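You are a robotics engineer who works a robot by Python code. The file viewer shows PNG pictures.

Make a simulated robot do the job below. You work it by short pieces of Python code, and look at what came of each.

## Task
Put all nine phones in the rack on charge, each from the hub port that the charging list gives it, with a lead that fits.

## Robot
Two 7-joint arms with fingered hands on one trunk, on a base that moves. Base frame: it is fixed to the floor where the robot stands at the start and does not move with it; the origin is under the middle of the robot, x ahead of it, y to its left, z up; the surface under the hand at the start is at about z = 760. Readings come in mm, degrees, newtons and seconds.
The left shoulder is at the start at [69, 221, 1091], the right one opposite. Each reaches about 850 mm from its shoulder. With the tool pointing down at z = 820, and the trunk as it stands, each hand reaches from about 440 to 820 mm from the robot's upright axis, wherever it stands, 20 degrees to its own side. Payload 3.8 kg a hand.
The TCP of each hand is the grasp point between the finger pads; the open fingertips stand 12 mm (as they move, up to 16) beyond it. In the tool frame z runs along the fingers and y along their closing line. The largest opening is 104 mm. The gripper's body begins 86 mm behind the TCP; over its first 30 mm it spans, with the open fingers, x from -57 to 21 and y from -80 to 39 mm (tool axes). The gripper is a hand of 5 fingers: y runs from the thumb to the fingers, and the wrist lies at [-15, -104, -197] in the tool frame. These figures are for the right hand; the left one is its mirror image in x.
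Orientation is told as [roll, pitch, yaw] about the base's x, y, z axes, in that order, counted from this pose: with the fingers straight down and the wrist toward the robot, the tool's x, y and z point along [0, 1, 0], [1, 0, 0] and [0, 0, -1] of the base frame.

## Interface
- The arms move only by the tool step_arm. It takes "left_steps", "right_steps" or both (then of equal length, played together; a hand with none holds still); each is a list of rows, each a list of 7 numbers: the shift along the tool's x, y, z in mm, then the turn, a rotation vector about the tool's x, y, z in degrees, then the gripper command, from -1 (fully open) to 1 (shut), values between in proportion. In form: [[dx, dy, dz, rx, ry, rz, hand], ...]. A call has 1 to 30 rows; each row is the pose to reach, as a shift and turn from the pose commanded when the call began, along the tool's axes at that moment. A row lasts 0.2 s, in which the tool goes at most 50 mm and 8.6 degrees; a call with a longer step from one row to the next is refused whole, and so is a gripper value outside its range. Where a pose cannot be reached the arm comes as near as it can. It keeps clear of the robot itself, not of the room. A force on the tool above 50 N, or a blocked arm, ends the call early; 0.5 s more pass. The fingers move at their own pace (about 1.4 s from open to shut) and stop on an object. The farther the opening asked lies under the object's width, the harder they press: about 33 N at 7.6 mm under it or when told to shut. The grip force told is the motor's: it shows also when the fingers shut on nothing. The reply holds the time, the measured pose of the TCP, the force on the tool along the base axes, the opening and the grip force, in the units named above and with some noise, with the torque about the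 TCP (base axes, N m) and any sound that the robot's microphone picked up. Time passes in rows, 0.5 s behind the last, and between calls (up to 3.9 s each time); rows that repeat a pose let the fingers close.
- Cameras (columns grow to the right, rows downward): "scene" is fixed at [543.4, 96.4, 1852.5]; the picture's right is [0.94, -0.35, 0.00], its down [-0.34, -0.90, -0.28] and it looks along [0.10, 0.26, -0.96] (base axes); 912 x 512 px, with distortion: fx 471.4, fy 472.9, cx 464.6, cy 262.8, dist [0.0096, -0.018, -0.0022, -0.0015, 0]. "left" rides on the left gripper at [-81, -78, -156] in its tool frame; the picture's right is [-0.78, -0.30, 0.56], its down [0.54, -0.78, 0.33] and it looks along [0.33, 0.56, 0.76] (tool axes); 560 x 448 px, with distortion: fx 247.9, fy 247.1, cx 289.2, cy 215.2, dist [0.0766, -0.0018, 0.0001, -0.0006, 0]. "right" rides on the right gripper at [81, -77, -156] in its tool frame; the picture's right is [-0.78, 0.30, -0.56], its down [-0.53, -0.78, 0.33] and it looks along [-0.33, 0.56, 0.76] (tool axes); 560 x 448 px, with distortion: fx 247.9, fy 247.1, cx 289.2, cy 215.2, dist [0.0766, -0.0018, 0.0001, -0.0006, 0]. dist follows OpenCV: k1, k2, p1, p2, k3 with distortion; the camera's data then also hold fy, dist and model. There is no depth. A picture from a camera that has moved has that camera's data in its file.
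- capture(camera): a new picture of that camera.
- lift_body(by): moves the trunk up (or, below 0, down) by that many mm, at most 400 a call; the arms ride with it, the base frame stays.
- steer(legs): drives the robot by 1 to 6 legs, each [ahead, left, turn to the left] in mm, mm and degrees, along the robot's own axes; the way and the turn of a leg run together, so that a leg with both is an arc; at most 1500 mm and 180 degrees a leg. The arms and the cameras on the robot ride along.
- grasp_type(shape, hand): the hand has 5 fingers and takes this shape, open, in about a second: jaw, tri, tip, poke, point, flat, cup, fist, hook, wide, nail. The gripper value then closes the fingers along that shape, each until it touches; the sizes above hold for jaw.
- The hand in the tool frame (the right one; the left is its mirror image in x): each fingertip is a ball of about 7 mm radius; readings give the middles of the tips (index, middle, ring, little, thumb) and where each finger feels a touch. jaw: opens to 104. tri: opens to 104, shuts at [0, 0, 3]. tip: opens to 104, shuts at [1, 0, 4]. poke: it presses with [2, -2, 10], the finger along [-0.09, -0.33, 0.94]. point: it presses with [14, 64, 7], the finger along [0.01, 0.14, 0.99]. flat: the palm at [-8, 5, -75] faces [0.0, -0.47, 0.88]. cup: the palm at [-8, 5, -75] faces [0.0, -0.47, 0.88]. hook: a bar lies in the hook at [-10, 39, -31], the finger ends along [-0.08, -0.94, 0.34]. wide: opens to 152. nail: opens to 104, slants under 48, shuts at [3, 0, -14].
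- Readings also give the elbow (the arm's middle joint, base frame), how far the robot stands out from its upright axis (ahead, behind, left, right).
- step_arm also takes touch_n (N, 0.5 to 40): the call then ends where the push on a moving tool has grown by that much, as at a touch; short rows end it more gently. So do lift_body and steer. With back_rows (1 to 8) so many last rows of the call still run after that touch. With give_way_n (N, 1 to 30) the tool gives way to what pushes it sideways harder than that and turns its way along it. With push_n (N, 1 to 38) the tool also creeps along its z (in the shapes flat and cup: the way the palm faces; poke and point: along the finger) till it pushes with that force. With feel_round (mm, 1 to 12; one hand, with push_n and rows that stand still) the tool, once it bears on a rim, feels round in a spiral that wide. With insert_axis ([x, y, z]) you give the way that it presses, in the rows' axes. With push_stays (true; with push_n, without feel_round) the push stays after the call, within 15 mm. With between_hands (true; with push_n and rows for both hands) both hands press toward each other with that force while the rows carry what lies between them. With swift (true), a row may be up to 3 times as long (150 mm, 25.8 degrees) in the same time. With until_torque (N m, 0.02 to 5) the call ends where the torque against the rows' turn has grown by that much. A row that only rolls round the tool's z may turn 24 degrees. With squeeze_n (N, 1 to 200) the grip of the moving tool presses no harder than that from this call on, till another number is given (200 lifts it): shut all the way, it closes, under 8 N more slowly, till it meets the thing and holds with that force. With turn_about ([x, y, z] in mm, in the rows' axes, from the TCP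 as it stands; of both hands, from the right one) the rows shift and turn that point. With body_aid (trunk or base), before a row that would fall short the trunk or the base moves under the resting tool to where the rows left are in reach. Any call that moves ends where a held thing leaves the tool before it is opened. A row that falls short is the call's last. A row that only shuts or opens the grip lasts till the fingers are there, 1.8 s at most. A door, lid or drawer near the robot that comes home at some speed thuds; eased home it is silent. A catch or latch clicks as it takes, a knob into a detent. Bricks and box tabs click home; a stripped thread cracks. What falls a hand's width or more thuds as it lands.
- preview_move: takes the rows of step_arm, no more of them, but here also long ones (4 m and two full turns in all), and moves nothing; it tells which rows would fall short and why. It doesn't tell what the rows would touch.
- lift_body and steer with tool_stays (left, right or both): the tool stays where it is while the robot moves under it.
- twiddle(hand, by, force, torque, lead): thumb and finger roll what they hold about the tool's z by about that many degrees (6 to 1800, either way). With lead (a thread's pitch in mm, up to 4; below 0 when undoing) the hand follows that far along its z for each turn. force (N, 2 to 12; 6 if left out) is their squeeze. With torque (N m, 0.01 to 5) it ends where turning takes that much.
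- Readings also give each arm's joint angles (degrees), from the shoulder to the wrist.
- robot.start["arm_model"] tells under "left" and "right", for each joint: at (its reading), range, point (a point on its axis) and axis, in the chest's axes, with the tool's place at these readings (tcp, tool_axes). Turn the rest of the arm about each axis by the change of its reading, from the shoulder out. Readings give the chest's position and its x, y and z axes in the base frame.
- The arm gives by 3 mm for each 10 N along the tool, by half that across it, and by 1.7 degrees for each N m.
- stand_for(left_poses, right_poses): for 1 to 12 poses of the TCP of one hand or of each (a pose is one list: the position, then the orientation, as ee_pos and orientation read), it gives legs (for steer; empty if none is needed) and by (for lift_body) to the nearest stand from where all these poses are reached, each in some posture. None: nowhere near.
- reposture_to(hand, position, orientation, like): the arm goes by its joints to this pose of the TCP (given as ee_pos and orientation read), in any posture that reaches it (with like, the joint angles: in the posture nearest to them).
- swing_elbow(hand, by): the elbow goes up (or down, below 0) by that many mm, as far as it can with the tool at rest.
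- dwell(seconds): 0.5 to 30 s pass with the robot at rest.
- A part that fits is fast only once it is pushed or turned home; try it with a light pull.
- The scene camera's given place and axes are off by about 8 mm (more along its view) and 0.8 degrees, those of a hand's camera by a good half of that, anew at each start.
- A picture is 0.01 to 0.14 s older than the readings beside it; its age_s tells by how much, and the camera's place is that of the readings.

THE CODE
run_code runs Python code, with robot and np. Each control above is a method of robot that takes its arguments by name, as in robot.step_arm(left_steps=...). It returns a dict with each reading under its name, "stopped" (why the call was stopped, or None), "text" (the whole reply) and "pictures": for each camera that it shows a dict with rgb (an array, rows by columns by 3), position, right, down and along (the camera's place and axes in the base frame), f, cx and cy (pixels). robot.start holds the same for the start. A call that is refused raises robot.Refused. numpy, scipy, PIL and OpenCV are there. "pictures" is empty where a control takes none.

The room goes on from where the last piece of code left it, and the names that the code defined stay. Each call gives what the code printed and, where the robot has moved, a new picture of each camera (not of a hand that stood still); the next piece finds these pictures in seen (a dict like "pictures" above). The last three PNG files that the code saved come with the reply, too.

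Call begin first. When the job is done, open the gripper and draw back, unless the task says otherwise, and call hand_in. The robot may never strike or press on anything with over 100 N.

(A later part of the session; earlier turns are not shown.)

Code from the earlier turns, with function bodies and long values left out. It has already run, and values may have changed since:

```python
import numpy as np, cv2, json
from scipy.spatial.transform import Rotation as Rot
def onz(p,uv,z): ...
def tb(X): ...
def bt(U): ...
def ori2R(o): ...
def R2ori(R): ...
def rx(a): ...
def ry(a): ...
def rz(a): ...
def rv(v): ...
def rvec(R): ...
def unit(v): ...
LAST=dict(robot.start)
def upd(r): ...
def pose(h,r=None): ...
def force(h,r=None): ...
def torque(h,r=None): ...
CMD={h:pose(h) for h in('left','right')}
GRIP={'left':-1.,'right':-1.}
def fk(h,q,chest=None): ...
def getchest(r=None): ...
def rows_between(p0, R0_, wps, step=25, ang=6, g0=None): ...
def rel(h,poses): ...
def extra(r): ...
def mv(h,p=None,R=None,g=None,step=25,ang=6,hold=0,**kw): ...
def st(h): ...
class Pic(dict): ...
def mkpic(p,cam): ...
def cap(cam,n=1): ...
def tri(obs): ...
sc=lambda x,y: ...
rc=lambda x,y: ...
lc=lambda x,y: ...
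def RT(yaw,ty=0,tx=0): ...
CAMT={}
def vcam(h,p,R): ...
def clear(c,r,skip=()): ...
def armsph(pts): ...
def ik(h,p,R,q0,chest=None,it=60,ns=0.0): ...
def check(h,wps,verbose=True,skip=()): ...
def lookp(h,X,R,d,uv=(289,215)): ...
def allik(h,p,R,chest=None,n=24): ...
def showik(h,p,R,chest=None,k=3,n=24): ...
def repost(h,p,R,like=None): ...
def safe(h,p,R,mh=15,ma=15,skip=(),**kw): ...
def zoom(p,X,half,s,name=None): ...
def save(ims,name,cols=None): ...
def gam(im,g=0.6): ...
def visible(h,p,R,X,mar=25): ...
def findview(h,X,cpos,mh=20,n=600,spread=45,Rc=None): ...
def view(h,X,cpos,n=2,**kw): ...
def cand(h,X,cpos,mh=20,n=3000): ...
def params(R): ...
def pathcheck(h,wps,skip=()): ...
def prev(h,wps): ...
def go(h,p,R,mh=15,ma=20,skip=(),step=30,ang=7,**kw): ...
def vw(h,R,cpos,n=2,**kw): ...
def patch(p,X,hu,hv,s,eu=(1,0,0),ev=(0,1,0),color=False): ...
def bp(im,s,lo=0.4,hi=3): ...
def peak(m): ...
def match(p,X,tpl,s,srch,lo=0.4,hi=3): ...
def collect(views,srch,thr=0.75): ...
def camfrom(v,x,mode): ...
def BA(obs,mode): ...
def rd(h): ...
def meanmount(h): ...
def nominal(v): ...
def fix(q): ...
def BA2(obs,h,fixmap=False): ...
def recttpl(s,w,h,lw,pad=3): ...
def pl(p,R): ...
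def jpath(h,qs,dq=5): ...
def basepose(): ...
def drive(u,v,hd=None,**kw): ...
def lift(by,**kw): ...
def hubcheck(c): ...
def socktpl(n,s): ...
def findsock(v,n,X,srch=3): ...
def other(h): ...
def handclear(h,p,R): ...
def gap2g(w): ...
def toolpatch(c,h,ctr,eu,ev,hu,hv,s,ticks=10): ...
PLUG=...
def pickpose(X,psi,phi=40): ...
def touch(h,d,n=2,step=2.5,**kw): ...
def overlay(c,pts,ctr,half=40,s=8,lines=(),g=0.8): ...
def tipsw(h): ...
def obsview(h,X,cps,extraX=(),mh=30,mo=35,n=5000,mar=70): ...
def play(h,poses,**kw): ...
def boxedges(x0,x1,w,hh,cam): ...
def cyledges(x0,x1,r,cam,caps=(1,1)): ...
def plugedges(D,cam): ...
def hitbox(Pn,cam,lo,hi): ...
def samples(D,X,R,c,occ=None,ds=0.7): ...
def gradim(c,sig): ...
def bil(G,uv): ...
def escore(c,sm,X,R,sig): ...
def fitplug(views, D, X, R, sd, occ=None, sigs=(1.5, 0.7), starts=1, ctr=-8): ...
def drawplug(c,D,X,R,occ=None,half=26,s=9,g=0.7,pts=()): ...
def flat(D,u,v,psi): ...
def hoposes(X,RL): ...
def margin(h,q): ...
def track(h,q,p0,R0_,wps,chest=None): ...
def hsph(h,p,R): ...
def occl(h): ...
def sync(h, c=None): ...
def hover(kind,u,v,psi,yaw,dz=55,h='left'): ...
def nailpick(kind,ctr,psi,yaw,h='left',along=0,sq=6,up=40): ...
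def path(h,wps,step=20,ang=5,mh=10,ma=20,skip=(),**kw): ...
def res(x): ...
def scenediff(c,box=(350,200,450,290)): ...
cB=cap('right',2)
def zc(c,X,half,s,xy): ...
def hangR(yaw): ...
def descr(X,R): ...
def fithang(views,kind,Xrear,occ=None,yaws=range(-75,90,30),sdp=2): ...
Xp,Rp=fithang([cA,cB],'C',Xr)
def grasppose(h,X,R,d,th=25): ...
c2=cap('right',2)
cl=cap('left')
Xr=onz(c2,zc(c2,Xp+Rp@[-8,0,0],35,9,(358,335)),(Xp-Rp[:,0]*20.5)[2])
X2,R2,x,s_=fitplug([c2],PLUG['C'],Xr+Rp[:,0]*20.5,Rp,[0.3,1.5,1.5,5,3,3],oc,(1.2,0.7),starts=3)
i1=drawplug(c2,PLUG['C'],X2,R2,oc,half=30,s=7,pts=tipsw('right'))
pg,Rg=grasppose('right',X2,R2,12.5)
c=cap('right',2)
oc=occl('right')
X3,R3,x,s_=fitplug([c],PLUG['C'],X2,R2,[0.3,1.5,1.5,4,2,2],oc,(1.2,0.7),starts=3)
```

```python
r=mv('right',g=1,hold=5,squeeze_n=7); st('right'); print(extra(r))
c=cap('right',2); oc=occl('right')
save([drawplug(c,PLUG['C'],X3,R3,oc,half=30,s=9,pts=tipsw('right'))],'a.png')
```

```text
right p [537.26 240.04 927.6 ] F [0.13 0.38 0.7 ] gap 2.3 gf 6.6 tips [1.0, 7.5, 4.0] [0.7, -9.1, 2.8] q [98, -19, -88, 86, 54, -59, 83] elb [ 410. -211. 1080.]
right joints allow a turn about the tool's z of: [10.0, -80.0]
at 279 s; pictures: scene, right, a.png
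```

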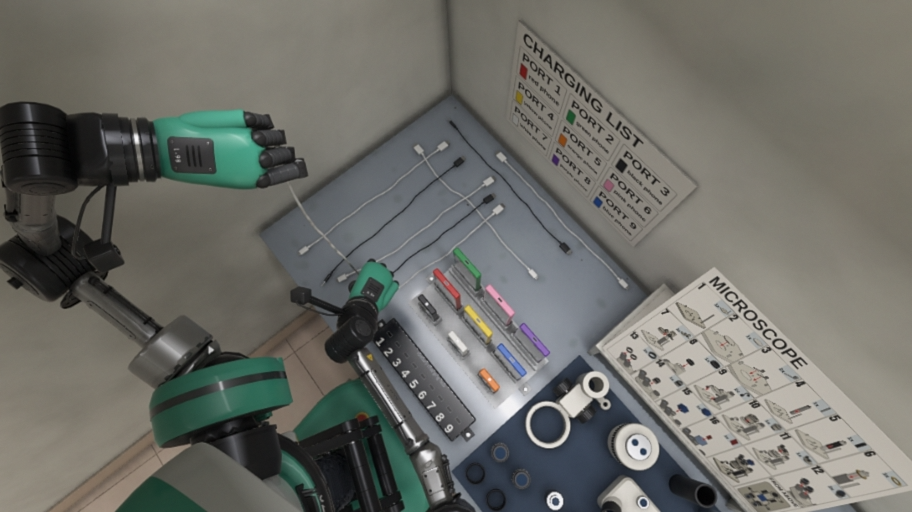

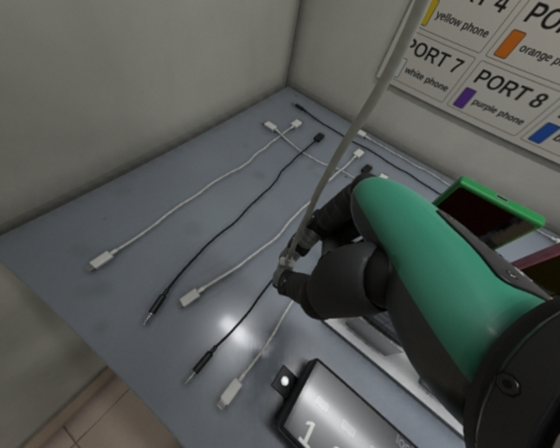

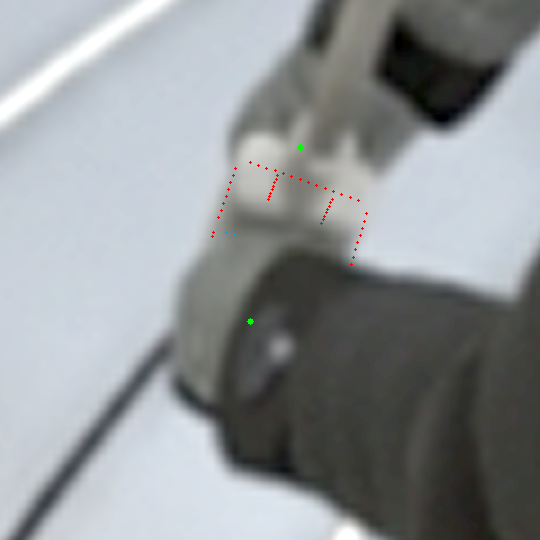

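```python
def both_rows(wL,wR,step=20,ang=5):
    outL=[];outR=[];a=CMD['left'];b=CMD['right']
    for (p1,R1),(p2,R2) in zip(wL,wR):
        p1=np.asarray(p1,float);p2=np.asarray(p2,float)
        n=max(len(rows_between(*a,[(p1,R1,0)],step,ang)),len(rows_between(*b,[(p2,R2,0)],step,ang)))
        for (p0,R0_),(p,R),o,h in((a,(p1,R1),outL,'left'),(b,(p2,R2),outR,'right')):
            w=rvec(R0_.T@R); o+=[(p0+(p-p0)*i/n,R0_@rv(w*i/n),GRIP[h]) for i in range(1,n+1)]
        a=(p1,R1);b=(p2,R2)
    return outL,outR
def both_check(L,Rr,cord=True):
    q={h:LAST[h+'_joint angles'] for h in CMD}; res={'hh':1e9,'env':(1e9,),'arm':(1e9,),'ik':0,'len':0,'mL':1e9,'mR':1e9}
    for a,b in list(zip(L,Rr))[::2]+[(L[-1],Rr[-1])]:
        S={}
        for h,(p,R,_) in(('left',a),('right',b)):
            q[h],e,pts=ik(h,p,R,q[h]); res['ik']=max(res['ik'],round(e,1)); c,r=hsph(h,p,R); c2,r2=armsph(pts)
            res['env']=min(res['env'],clear(c,r)+(h,)); res['arm']=min(res['arm'],clear(c2,r2)+(h,)); S[h]=(np.r_[c,c2],np.r_[r,r2]); k='m'+h[0].upper(); res[k]=min(res[k],round(margin(h,q[h])))
        res['hh']=min(res['hh'],round((np.linalg.norm(S['left'][0][:,None]-S['right'][0][None],axis=2)-S['left'][1][:,None]-S['right'][1][None]).min()))
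        res['len']=max(res['len'],round(np.linalg.norm(a[0]-b[0])))
    res['q']={h:q[h].round().astype(int).tolist() for h in q}
    return res
def both(wL,wR,step=20,ang=5,run=True,mh=10,hh=20,maxlen=440,**kw):
    L,Rr=both_rows(wL,wR,step,ang); res=both_check(L,Rr)
    k=max(1,len(L)//20); idx=list(range(k-1,len(L),k)); idx=idx if idx[-1]==len(L)-1 else idx+[len(L)-1]; idx=idx[-30:]
    txt=robot.preview_move(left_steps=rel('left',[L[i] for i in idx]),right_steps=rel('right',[Rr[i] for i in idx]))['text']
    mh=min(mh,min(clear(*hsph(h,*CMD[h]))[0] for h in CMD)-1)
    bad=res['env'][0]<mh or res['arm'][0]<15 or res['hh']<hh or 'fall short' in txt or res['len']>maxlen
    if bad or not run: print('NOT MOVED' if bad else 'ok',res,[l[:230] for l in txt.split('\n') if 'fall short' in l]); return None
    L.append(L[-1]);Rr.append(Rr[-1])
    for i in range(0,len(L),30):
        a,b=L[i:i+30],Rr[i:i+30]
        r=upd(robot.step_arm(left_steps=rel('left',a),right_steps=rel('right',b),**kw)); off=False
        for h,ch in(('left',a),('right',b)):
            pm,Rm=pose(h); e=np.linalg.norm(pm-ch[-1][0]); off|=e>10
            CMD[h]=(pm,Rm) if (r['stopped'] or e>10) else (ch[-1][0]+0.7*(pm-ch[-1][0]),ch[-1][1]@rv(0.7*rvec(ch[-1][1].T@Rm)))
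        if r['stopped'] or off: print('STOP',r['stopped'],extra(r)); r['stopped']=r['stopped'] or 'off'; break
    return r
wL=[([610,360,1200],RT(-40,30,-10)),([610,370,1050],RT(-30,15,0)),([560,290,950],RT(-20,0,0))]
wR=[([540,140,1020],RT(30,10,0)),([570,110,1180],RT(60,-30,0)),([570,190,1320],RT(80,-55,0))]
both(wL,wR,run=False)
```

```text
ok {'hh': 116, 'env': (75.7, 'row1', 18, 'right'), 'arm': (21.6, 'lwall', 12, 'left'), 'ik': 0.1, 'len': 402, 'mL': 3, 'mR': 2, 'q': {'left': [86, 140, -70, 141, 102, -50, 4], 'right': [153, -21, -69, 57, 90, -64, -22]}} []
at 279 s; pictures: scene
```

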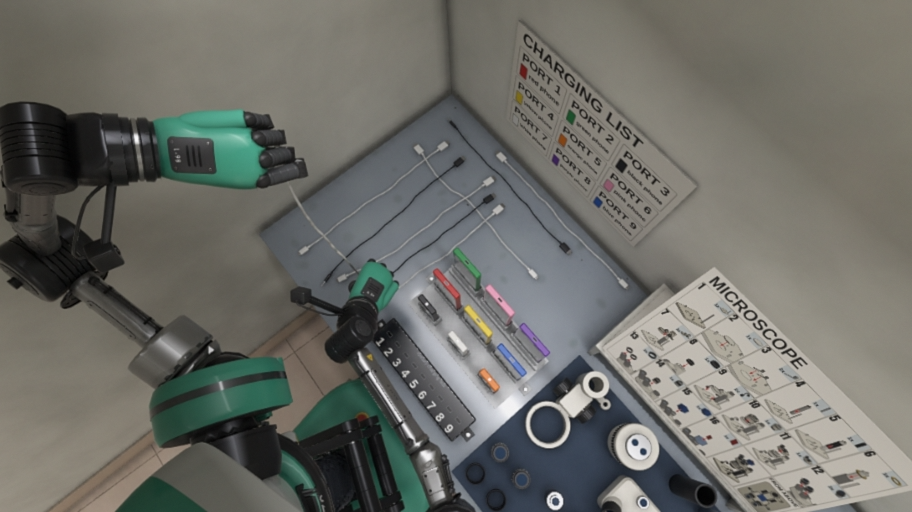

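```python
r=both([([570,290,1300],RT(-45,35,-15))],[([540,200,960],RT(18,25))])
drive(120,-45,0,tool_stays='both'); st('left'); st('right')
both(wL,wR,run=False)
```

```text
base (array([128.17, -47.27]), -0.5) None 
left p [ 570.79  287.41 1299.8 ] F [-0.98 -0.07 -0.1 ] gap 8.9 gf 6.0 tips [-3.3, 11.9, -13.9] [-2.2, -14.0, -14.9] q [37, 120, 18, 102, 131, -63, -39] elb [ 155.  424. 1246.]
right p [538.36 198.01 959.1 ] F [ 0.52 -0.93  0.1 ] gap 2.3 gf 7.6 tips [1.0, 7.5, 4.0] [0.7, -9.1, 2.8] q [107, 3, -89, 100, 60, -63, 96] elb [ 478. -255. 1126.]
ok {'hh': 115, 'env': (92.1, 'row1', 0, 'right'), 'arm': (38.3, 'lwall', 12, 'left'), 'ik': 0, 'len': 383, 'mL': 16, 'mR': 11, 'q': {'left': [38, 118, -29, 128, 108, -38, 4], 'right': [148, -12, -73, 63, 80, -74, -13]}} []
at 284 s; pictures: scene, right, left
```

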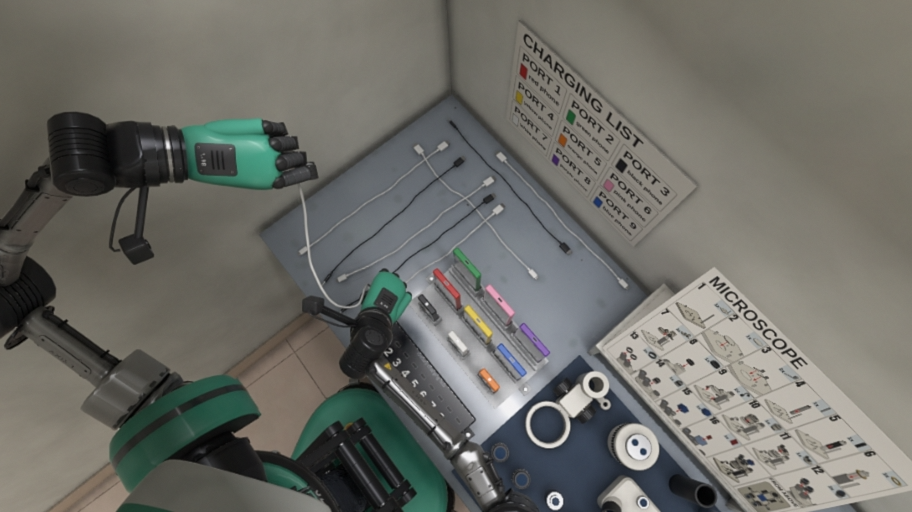

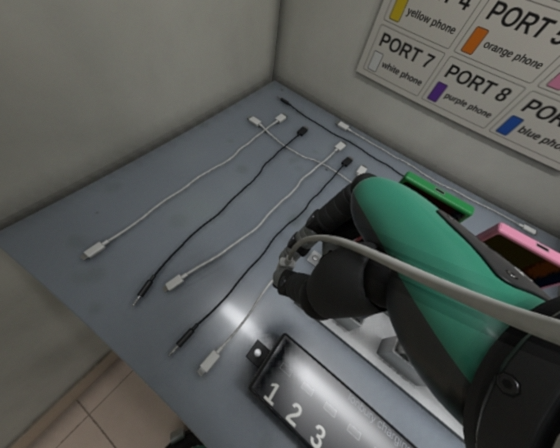

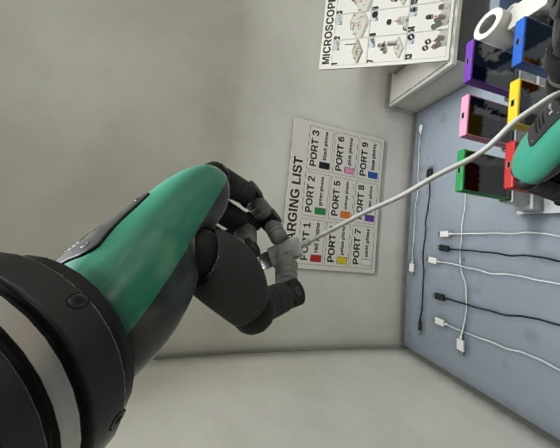

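```python
r=both([([640,380,1200],RT(-40,30,-10))],[([530,110,1020],RT(20,15,0))],step=12,ang=3); upd(robot.dwell(seconds=2)); st('left'); st('right')
```

```text
left p [ 639.81  380.49 1197.9 ] F [ 0.09 -0.03 -0.3 ] gap 8.9 gf 6.4 tips [-3.3, 11.9, -13.9] [-2.2, -14.0, -14.9] q [28, 115, 9, 96, 123, -58, -44] elb [ 188.  439. 1228.]
right p [ 530.09  111.43 1019.2 ] F [-0.62 -0.84  0.5 ] gap 2.3 gf 6.7 tips [1.0, 7.5, 4.0] [0.7, -9.1, 2.8] q [116, 14, -83, 111, 73, -74, 86] elb [ 470. -313. 1170.]
at 289 s; pictures: scene, right, left
```

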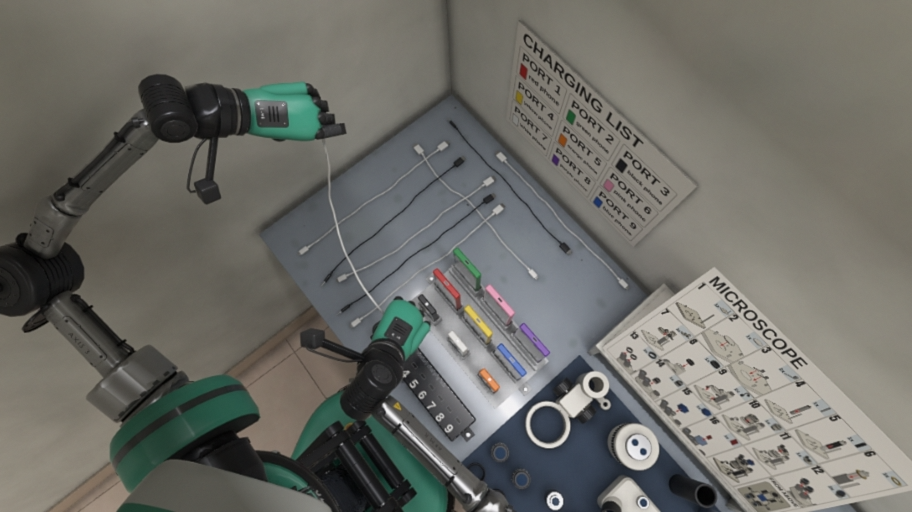

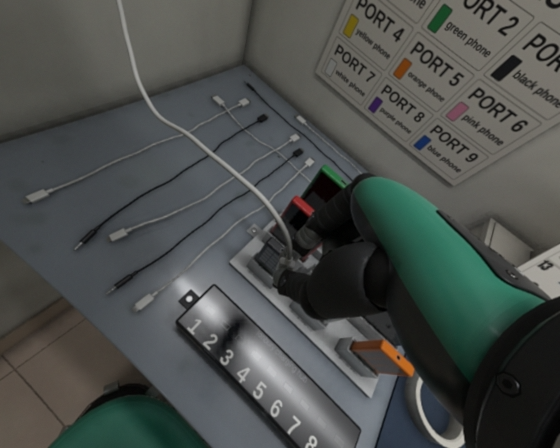

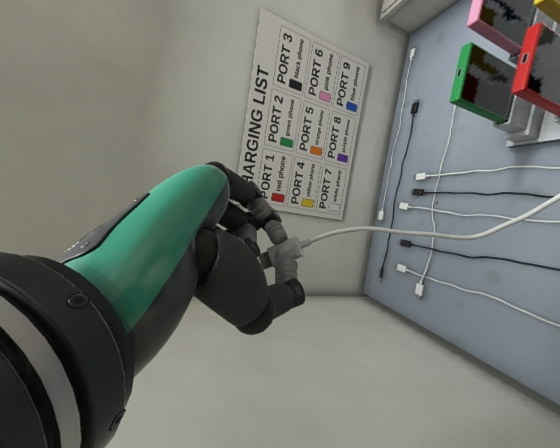

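```python
wL=[([600,390,1060],RT(-25,15,0)),([570,340,960],RT(-15,0,0)),([545,280,935],RT(-10,0,0))]
wR=[([560,90,1170],RT(35,-20,0)),([580,150,1260],RT(55,-45,0)),([580,200,1310],RT(70,-55,0))]
r=both(wL,wR,step=14,ang=4); upd(robot.dwell(seconds=2)); st('left'); st('right')
```

```text
left p [543.21 278.91 936.4 ] F [-0.65 -0.62 -0.1 ] gap 8.9 gf 6.0 tips [-3.3, 11.9, -13.9] [-4.0, -13.8, -14.8] q [31, 130, -27, 136, 99, -27, 26] elb [ 158.  406. 1273.]
right p [ 580.31  199.77 1309.8 ] F [-0.89 -0.11  0.2 ] gap 2.4 gf 7.0 tips [1.0, 7.5, 4.0] [0.7, -9.1, 2.8] q [155, -19, -82, 54, 84, -75, -7] elb [ 347. -147. 1312.]
at 297 s; pictures: scene, right, left
```

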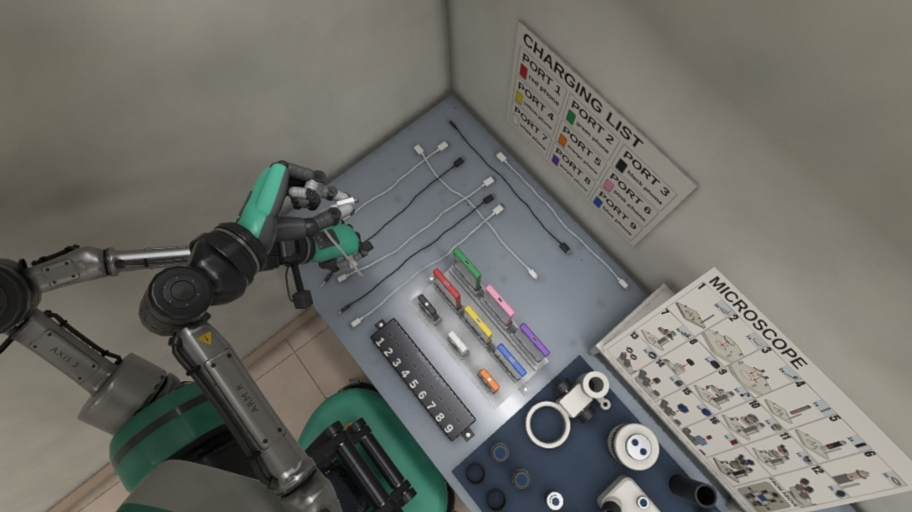

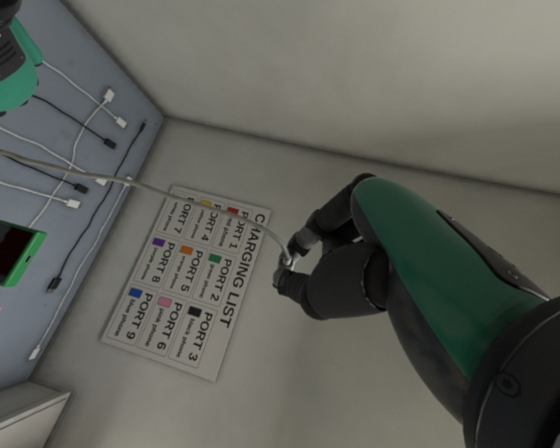

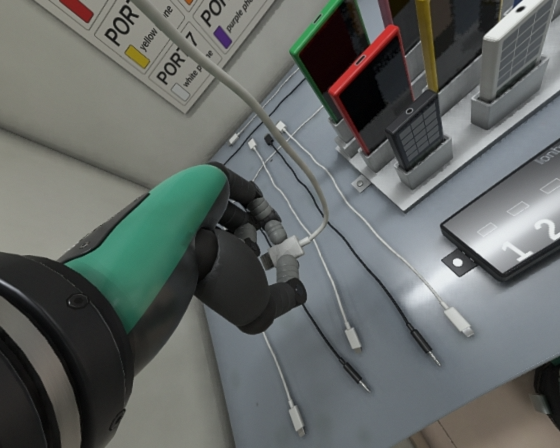

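```python
mv('left',g=gap2g(40),hold=3); mv('left',CMD['left'][0]+[0,60,20],step=15)
upd(robot.grasp_type(shape='tip',hand='left')); mv('left',g=gap2g(32))
X0=np.array([535,215,890.])
r=go('left',X0+[-10,70,45],RT(-10,-25)); upd(robot.dwell(seconds=4)); st('left')
cA=cap('left',2); c1=cap('scene')
save([gam(zoom(cA,X0,60,5)),gam(zoom(c1,pose('right')[0],40,7.5))],'a.png')
```

```text
left p [527.64 284.06 935.4 ] F [-0.57 -0.11  0.8 ] gap 33.4 gf 0.1 tips [0.1, 22.9, 3.6] [0.6, -24.2, 3.4] q [56, 118, -54, 126, 133, -37, -6] elb [ 125.  446. 1192.]
at 310 s; pictures: scene, left, a.png
```

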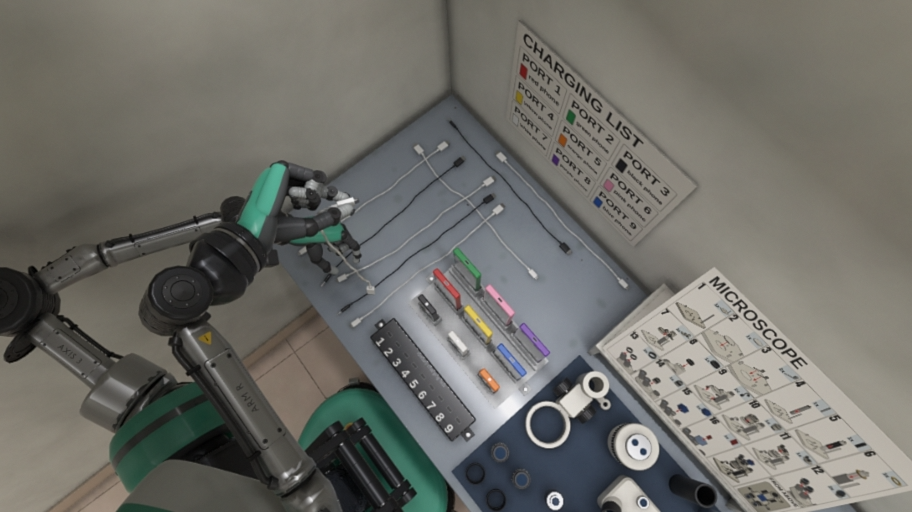

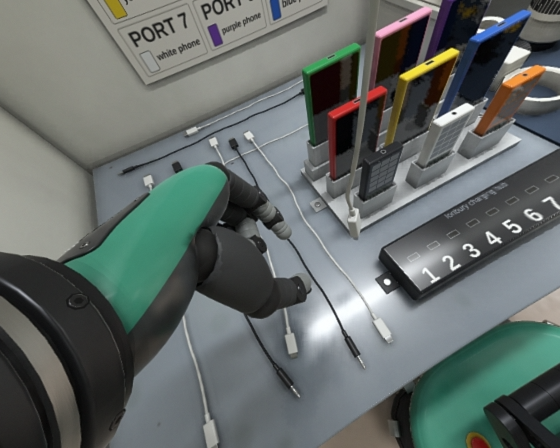

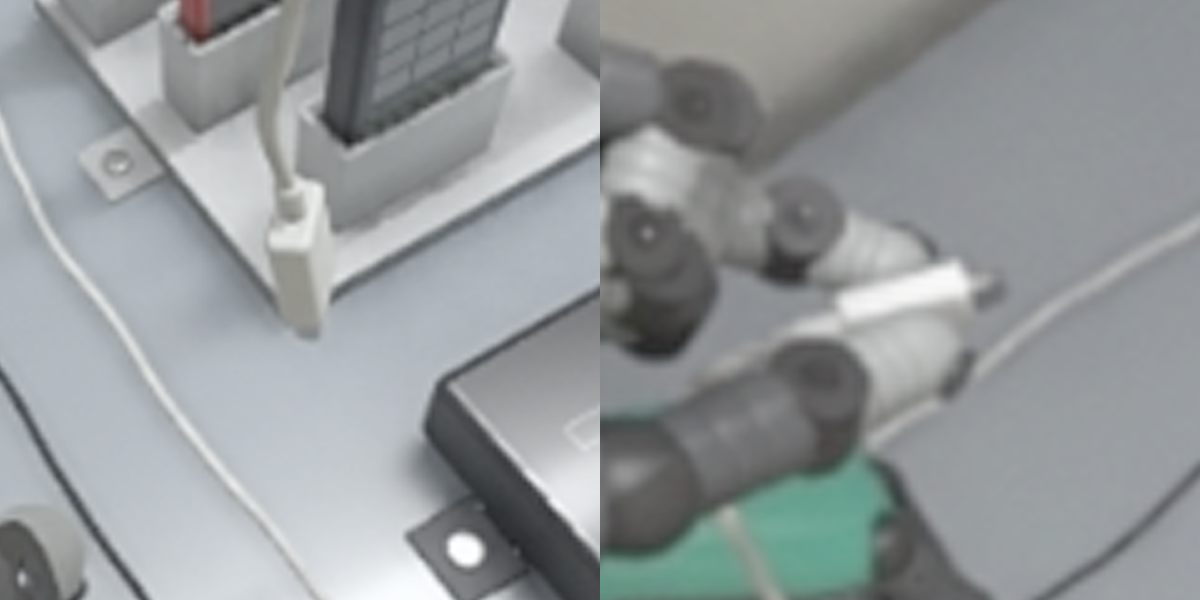

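```python
Xr,e=tri([(cA,zc(cA,X0,60,5,(293,213))),(c1,(370,289.5))]); print(Xr,e)
X0=Xr-[0,0,12]
r=go('left',X0+[50,80,25],RT(-70,15,-25)); upd(robot.dwell(seconds=1)); st('left')
cB=cap('left',2)
r=go('left',X0+[60,25,40],RT(-75,-25)); cC=cap('left',2); st('left')
save([gam(zoom(c,X0,40,6)) for c in(cA,cB,cC)],'a.png')
```

```text
[536.22 214.64 918.68] [2.8, 1.2]
NOT MOVED [(None, (40.5, 'lwall', 24), (12.4, 'lwall', 7)), (np.float64(936.34), (40.5, 'lwall', 24), (12.4, 'lwall', 7)), (950, (40.5, 'lwall', 24), (12.4, 'lwall', 7)), (1000, (40.5, 'lwall', 24), (12.5, 'lwall', 7)), (1050, (40.5, 'lwall', 24), (12.6, 'lwall', 7))]
left p [527.64 284.06 935.4 ] F [ 0.3  -0.64 -0.2 ] gap 33.4 gf 0.1 tips [0.1, 22.9, 3.6] [0.6, -24.2, 3.4] q [56, 118, -54, 126, 133, -37, -6] elb [ 125.  446. 1192.]
NOT MOVED [(None, (66.0, 'row2', 15), (16.1, 'lwall', 12)), (np.float64(947.6796875090329), (66.0, 'row2', 15), (16.2, 'lwall', 12)), (950, (66.0, 'row2', 15), (16.2, 'lwall', 12)), (1000, (66.0, 'row2', 15), (16.7, 'lwall', 12)), (1050, (66.0, 'row2', 15), (17.6, 'lwall', 12))]
left p [527.64 284.06 935.4 ] F [ 0.3  -0.64 -0.2 ] gap 33.4 gf 0.1 tips [0.1, 22.9, 3.6] [0.6, -24.2, 3.4] q [56, 118, -54, 126, 133, -37, -6] elb [ 125.  446. 1192.]
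at 311 s; pictures: scene, a.png
```

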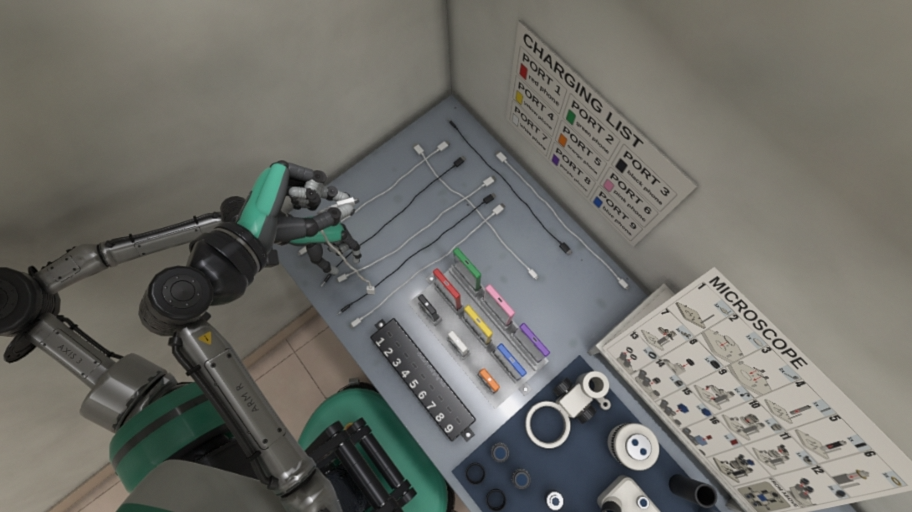

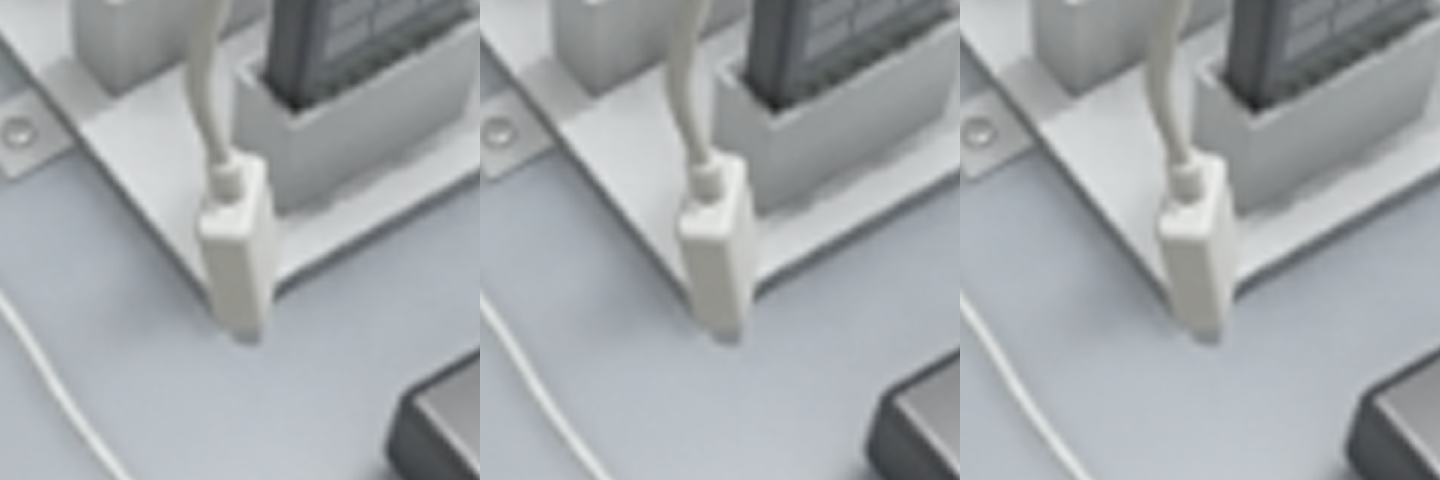

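```python
def turnabout(h,X,ang,shift=(0,0,0),step=12,a=3):
    p,R=CMD[h]; X=np.asarray(X,float); n=max(1,int(abs(ang)/15))
    wps=[(X+rz(ang*i/n)@(p-X)+np.array(shift)*i/n,rz(ang*i/n)@R) for i in range(1,n+1)]
    return path(h,wps,step=step,ang=a)
r=turnabout('right',Xr,65,(0,-10,0)); st('right'); upd(robot.dwell(seconds=6))
cA=cap('left',2); c1=cap('scene')
save([gam(zoom(cA,X0,50,6)),gam(zoom(c1,X0,25,12))],'a.png')
```

```text
right p [ 566.97  237.27 1311.6 ] F [ 0.09 -0.03  0.4 ] gap 2.5 gf 7.0 tips [1.0, 7.5, 4.0] [0.7, -9.1, 2.8] q [140, -6, -78, 53, 138, -55, -86] elb [ 412. -206. 1279.]
at 322 s; pictures: scene, right, a.png
```

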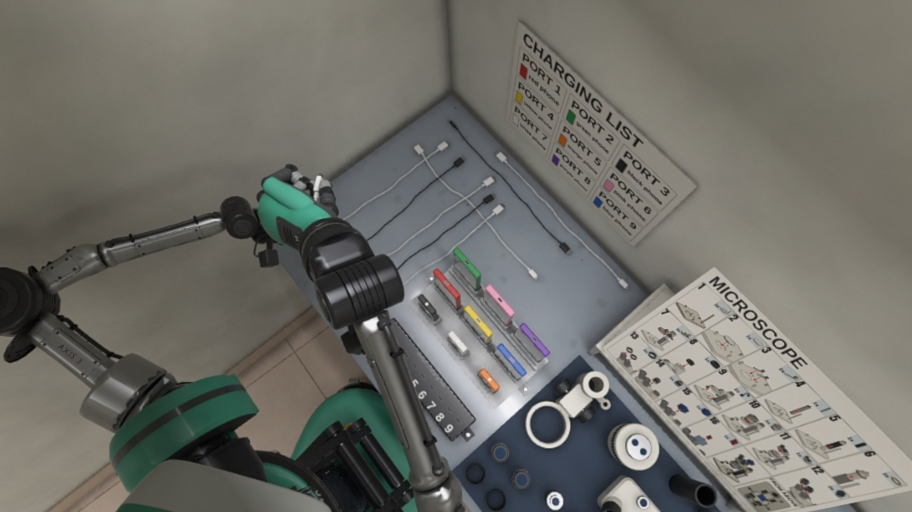

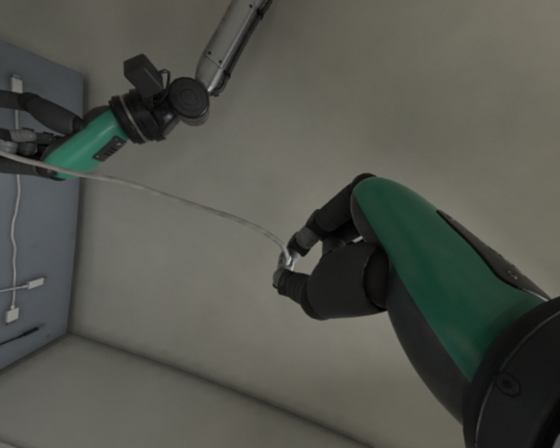

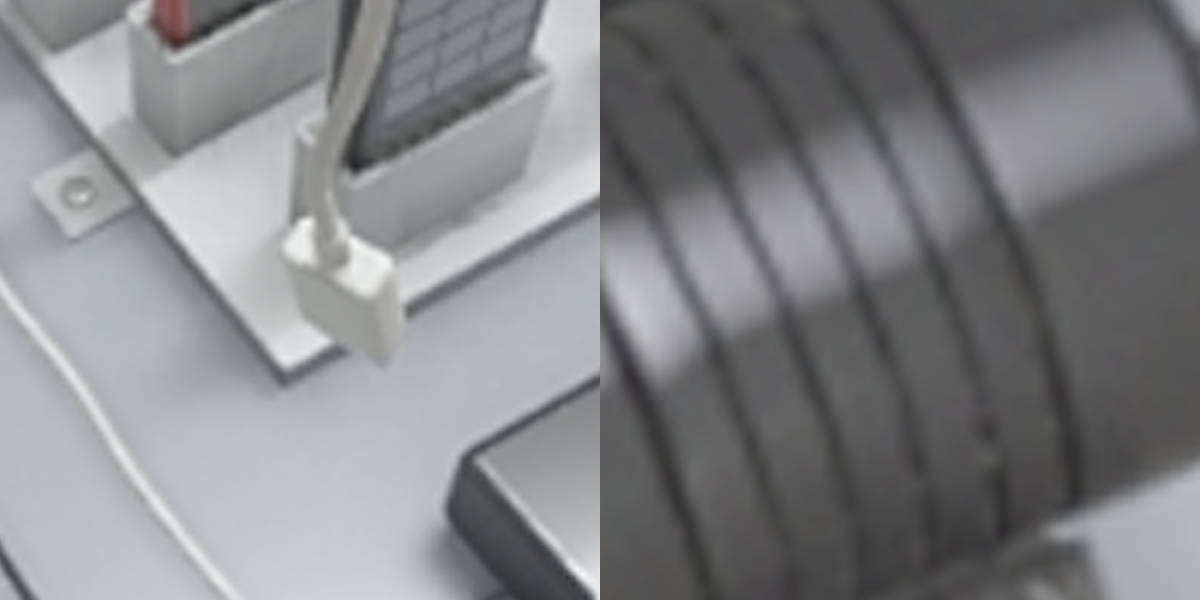

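```python
Xr0=onz(cA,zc(cA,X0,50,6,(336,260)),918); print(Xr0)
r=go('left',Xr0+[5,70,15],RT(-25,15,-25),ma=15); upd(robot.dwell(seconds=1)); st('left')
cB=cap('left',2)
save([gam(zoom(c,Xr0,40,6)) for c in(cA,cB)],'a.png')
```

```text
[533.98 210.67 918.  ]
NOT MOVED [(None, 'left hand would fall short: row 1 (row 1: joint 4 at its end (1 is at the shoulder); short by 2.0 mm and 6.0 degrees; the last pose is in reach with the trunk moved by 50.0 mm; with body_aid the robot'), (np.float64(936.34), 'left hand would fall short: row 2, 3 (row 2: joint 4 at its end (1 is at the shoulder); short by 2.0 mm and 6.0 degrees; the last pose is in reach with the trunk moved by 50.0 mm; with body_aid the ro'), (950, 'left hand would fall short: row 2, 3 (row 2: joint 4 at its end (1 is at the shoulder); short by 1.0 mm and 7.0 degrees; the last pose is in reach with the trunk moved by 50.0 mm; with body_aid the ro'), (1000, 'left hand would fall short: row 2, 3 (row 2: joint 4 at its end (1 is at the shoulder); short by 1.0 mm and 5.0 degrees; the last pose is in reach with the trunk moved by 50.0 mm; with body_aid the ro'), (1050, 'left hand would fall short: row 3 (row 3: joint 4 at its end (1 is at the shoulder); short by 98.0 mm and 0.0 degrees; the last pose is in reach with the trunk moved by 50.0 mm; with body_aid the robo')]
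left p [527.7  283.93 935.4 ] F [ 0.42 -0.89  0.2 ] gap 33.4 gf 0.0 tips [0.1, 22.9, 3.6] [0.6, -24.2, 3.4] q [56, 118, -54, 126, 133, -37, -6] elb [ 128.  442. 1192.]
at 323 s; pictures: scene, a.png
```

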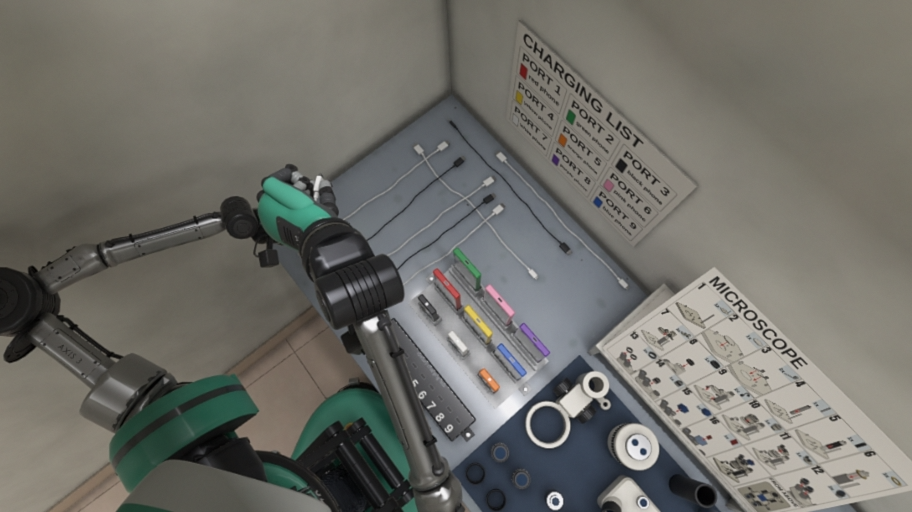

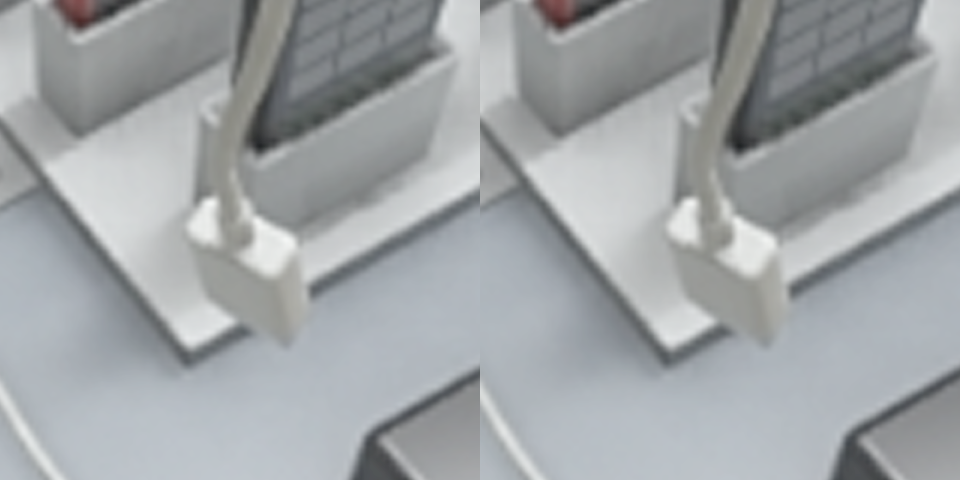

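```python
lift(100,tool_stays='both'); st('left'); st('right')
upd(robot.dwell(seconds=3)); cA=cap('left',2)
r=go('left',Xr0+[5,70,15],RT(-25,15,-25),ma=15); upd(robot.dwell(seconds=1)); st('left')
cB=cap('left',2)
save([gam(zoom(c,Xr0,40,6)) for c in(cA,cB)],'a.png')
```

```text
chest [ 118.41  -46.33 1207.9 ] pitch 4.841523420360443 [-280.0, 177.0] None
left p [527.74 284.34 932.4 ] F [-0.28  0.42 -0.1 ] gap 33.4 gf 0.0 tips [0.1, 22.9, 3.6] [0.6, -24.2, 3.4] q [41, 103, -60, 118, 121, -27, -7] elb [ 148.  462. 1245.]
right p [ 569.5   237.53 1309.9 ] F [-0.59 -0.75  0.1 ] gap 2.5 gf 7.1 tips [1.0, 7.5, 4.0] [0.7, -9.1, 2.8] q [124, 0, -87, 68, 137, -43, -90] elb [ 409. -238. 1350.]
left p [536.66 281.36 935.  ] F [-0.13 -0.06 -0.7 ] gap 33.4 gf 0.1 tips [0.1, 22.9, 3.6] [0.6, -24.2, 3.4] q [88, 109, -112, 134, 6, -12, 53] elb [  93.  463. 1203.]
at 332 s; pictures: scene, left, a.png
```

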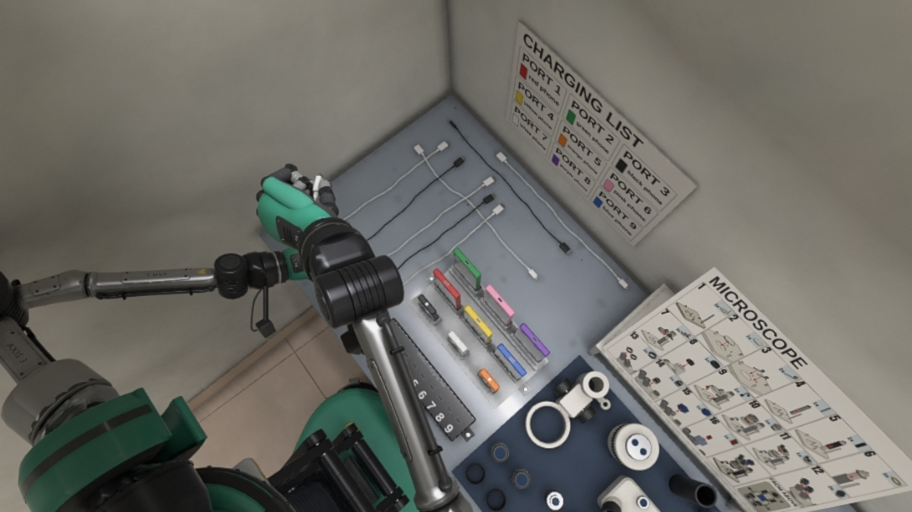

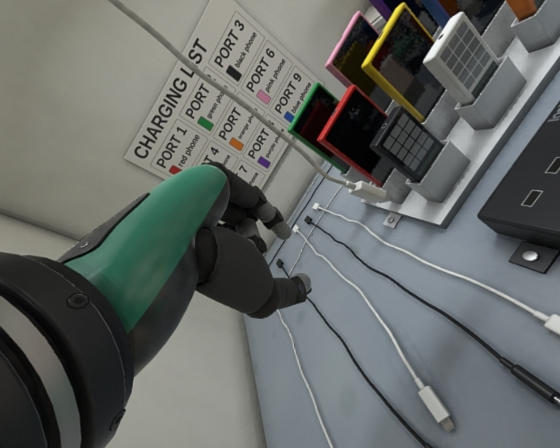

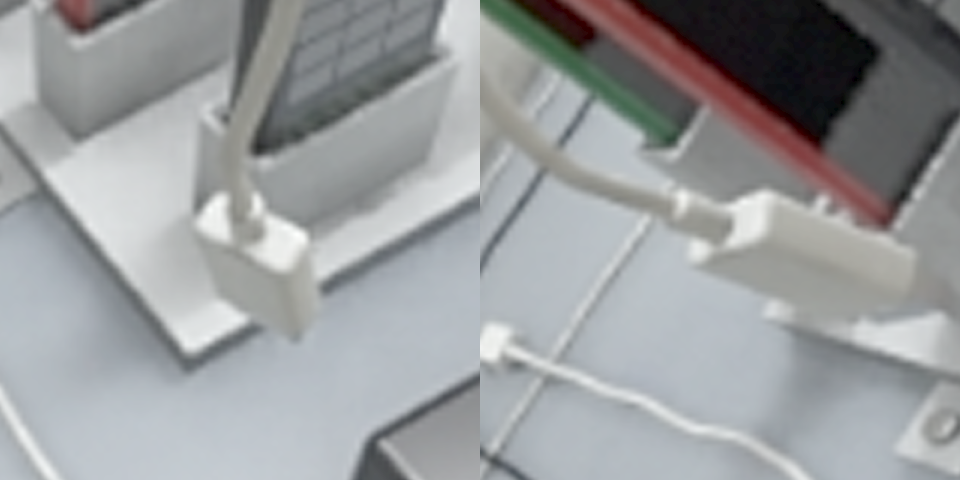

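```python
def fithang2(views,kind,Xrear,Xfront=None,occ=None,yaws=range(-75,90,30),sdp=1.5):
    D=PLUG[kind];o=[]
    a=np.array([0,0,-1.]) if Xfront is None else unit(Xfront-Xrear); w=np.cross([0,0,-1.],a); Ra=Rot.from_rotvec(w/max(np.linalg.norm(w),1e-9)*np.arccos(-a[2])).as_matrix()
    sa=12 if Xfront is None else 5
    for y in ([0,0,0] if kind=='J' else yaws):
        R=Ra@hangR(y); X,R,x,s_=fitplug(views,D,Xrear+R[:,0]*D['L'],R,[sdp,sdp,sdp,0 if kind=='J' else 15,sa,sa],occ,(2,1.2,0.7),starts=2,ctr=-D['L'])
        o.append((sum(escore(c,samples(D,X,R,c,occ),X,R,0.7) for c in views),X,R))
    o.sort(key=lambda a:-a[0]); s_,X,R=o[0]
    X,R,x,_=fitplug(views,D,X,R,[1,1,1,0 if kind=='J' else 6,4,4],occ,(0.7,),starts=2)
    print([(round(a[0]),descr(a[1],a[2])[-9:]) for a in o[:3]]); print(descr(X,R)); return X,R
Xr,e=tri([(cA,zc(cA,Xr0,40,6,(250,235))),(cB,zc(cB,Xr0,40,6,(250,230)))]); print(Xr,e)
Xf,e=tri([(cA,zc(cA,Xr0,40,6,(272,300))),(cB,zc(cB,Xr0,40,6,(395,288)))]); print(Xf,e)
Xp,Rp=fithang2([cA,cB],'A',Xr,Xf)
save([drawplug(c,PLUG['A'],Xp,Rp,half=30,s=8) for c in(cA,cB)],'a.png')
```

```text
[534.14 208.81 917.47] [0.1, 0.1]
[532.65 203.96 895.01] [0.4, 0.5]
[(390, 'yaw -70.7'), (361, 'yaw -61.3'), (326, 'yaw -16.2')]
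front [533.6 204.  894.8] axis [-0.04 -0.2  -0.98] yaw -70.6
at 332 s; pictures: a.png
```

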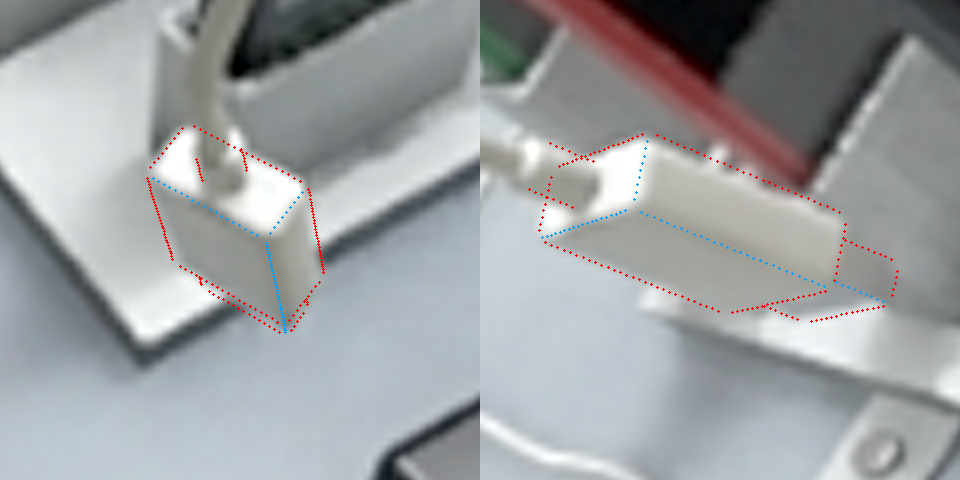

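```python
def flipn(R): return R@np.diag([1,-1,-1.])
def align_n(R,az):
    n=R[:,2]; return R if n@[np.cos(np.radians(az)),np.sin(np.radians(az)),0]>0 else flipn(R)
def approach(h,kind,X,R,d,th=25,op=None,back=55):
    D=PLUG[kind]; pg,Rg=grasppose(h,X,R,d,th); sg=-1 if h=='right' else 1
    print('grasp',pg,params(Rg)); mv(h,g=gap2g(op or D['H']+22))
    pre=pg+sg*R[:,1]*back+[0,0,8]
    r=path(h,[(pre,Rg)],ma=15)
    if r is None: return None
    c=cap(h); sync(h,c)
    X1,R1,x,s_=fitplug([c],D,X,R,[0.5,3,3,0 if kind=='J' else 4,3,3],occl(h),(2.5,1.5,0.7),starts=3); print('pre',x,round(s_,2)); i0=drawplug(c,D,X1,R1,occl(h),half=30,s=7)
    pg,Rg=grasppose(h,X1,R1,d,th)
    r=path(h,[(pg,Rg)],step=8,ma=15)
    if r is None: return None
    mv(h,g=gap2g(D['H']+12),hold=2)
    c=cap(h,2); oc=occl(h); sync(h,c)
    X2,R2,x,s_=fitplug([c],D,X1,R1,[0.3,2,2,0 if kind=='J' else 4,2,2],oc,(2,1.2,0.7),starts=3); print('in',x,round(s_,2))
    print('tips in plug frame',((tipsw(h)-X2)@R2).tolist()); st(h)
    save([i0,drawplug(c,D,X2,R2,oc,half=30,s=7,pts=tipsw(h))],'a.png'); return X2,R2
Rp=align_n(Rp,-45)
r=go('left',CMD['left'][0]+[50,-10,0],RT(-50,-15,0),ma=15)
GA=approach('left','A',Xp,Rp,16)
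```

```text
grasp [535.85 207.77 913.36] [-76.48 -30.36 -11.49]
pre [-0.09 -1.31 -0.23 -1.99  0.4   1.62] 1.29
in [-0.02  1.02  0.76 -0.58  0.58 -1.  ] 0.96
tips in plug frame [[-16.13854247431757, -2.019490957363835, 17.877975347793193], [-16.527956201530884, -0.932879185823144, -17.318155573190264]]
left p [534.71 206.22 914.5 ] F [-0.63  0.01  0.6 ] gap 18.4 gf 0.0 tips [-0.3, 16.9, 4.1] [0.2, -18.3, 3.2] q [-54, 133, 13, 86, 9, 64, 88] elb [ 350.  384. 1286.]
at 341 s; pictures: scene, left, a.png
```

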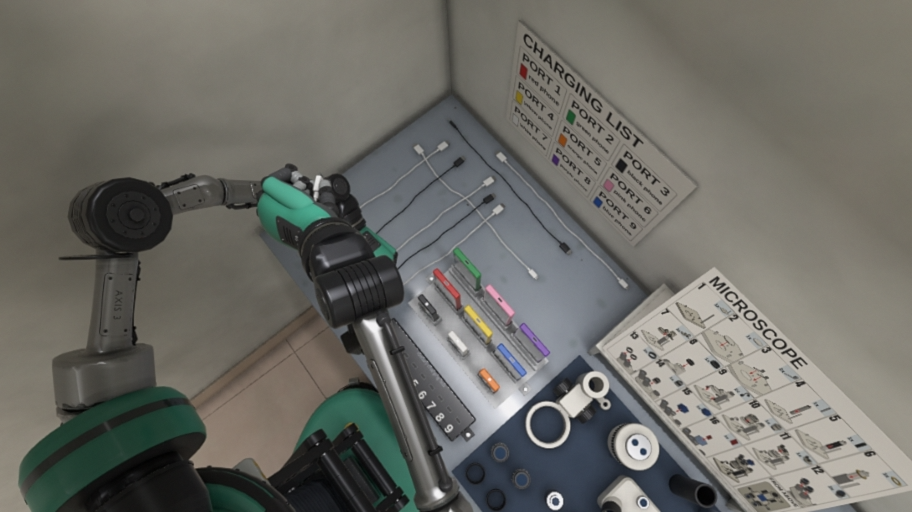

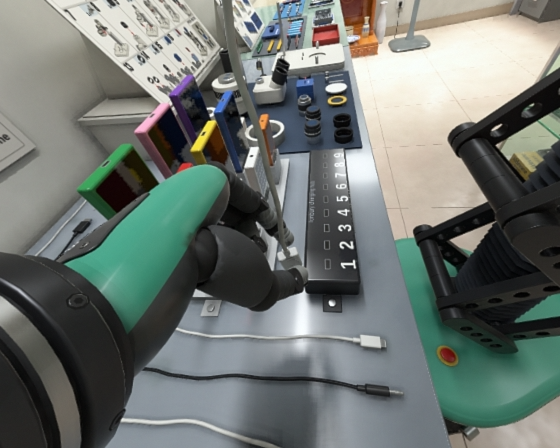

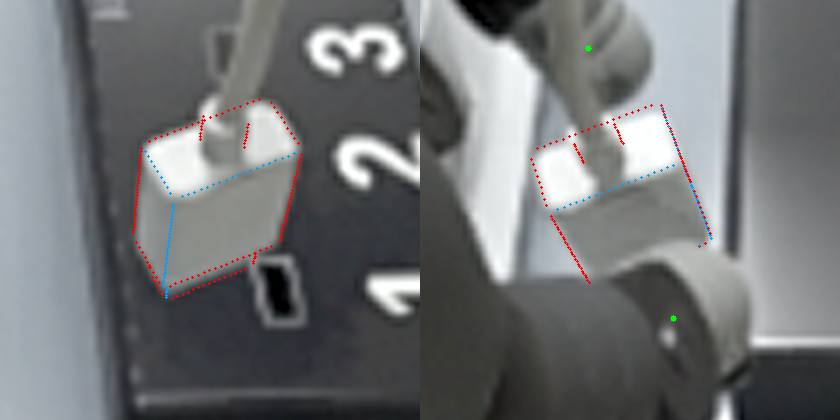

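```python
def closeon(h,kind,X,R,d,sq=7):
    t=(tipsw(h).mean(0)-X)@R; dlt=R@(np.array([-d,0,0])-t)
    if np.linalg.norm(dlt)>0.5: mv(h,CMD[h][0]+dlt,step=2,hold=1)
    p,Rt=CMD[h]; INH[h]=(Rt.T@(X-p),Rt.T@R,kind)
    r=mv(h,g=1,hold=5,squeeze_n=sq); st(h)
    c=cap(h,2); oc=occl(h); X,R=held(h,c)
    save([drawplug(c,PLUG[kind],X,R,oc,half=30,s=8,pts=tipsw(h))],'a.png')
INH={}
def held(h,c=None):
    p,Rt=pose(h)
    if c is not None: Rt=nominal(c)[1].T@CAMT[h][1]; p=nominal(c)[0]-Rt@CAMT[h][0]
    return p+Rt@INH[h][0],Rt@INH[h][1]
Rg_=np.array([[0,1,0],[0,0,1],[1,0,0.]]).T@ry(25); INH['right']=(np.array([0,-0.4,3.3])+Rg_.T@[12.5,0,0],Rg_.T,'C')
closeon('left','A',*GA,16)
```

```text
left p [534.97 207.83 913.7 ] F [-0.61 -0.52  0.3 ] gap 2.8 gf 6.7 tips [-0.9, 7.9, 4.9] [-0.2, -9.8, 2.7] q [-54, 133, 13, 86, 9, 64, 88] elb [ 350.  383. 1286.]
at 343 s; pictures: scene, left, a.png
```

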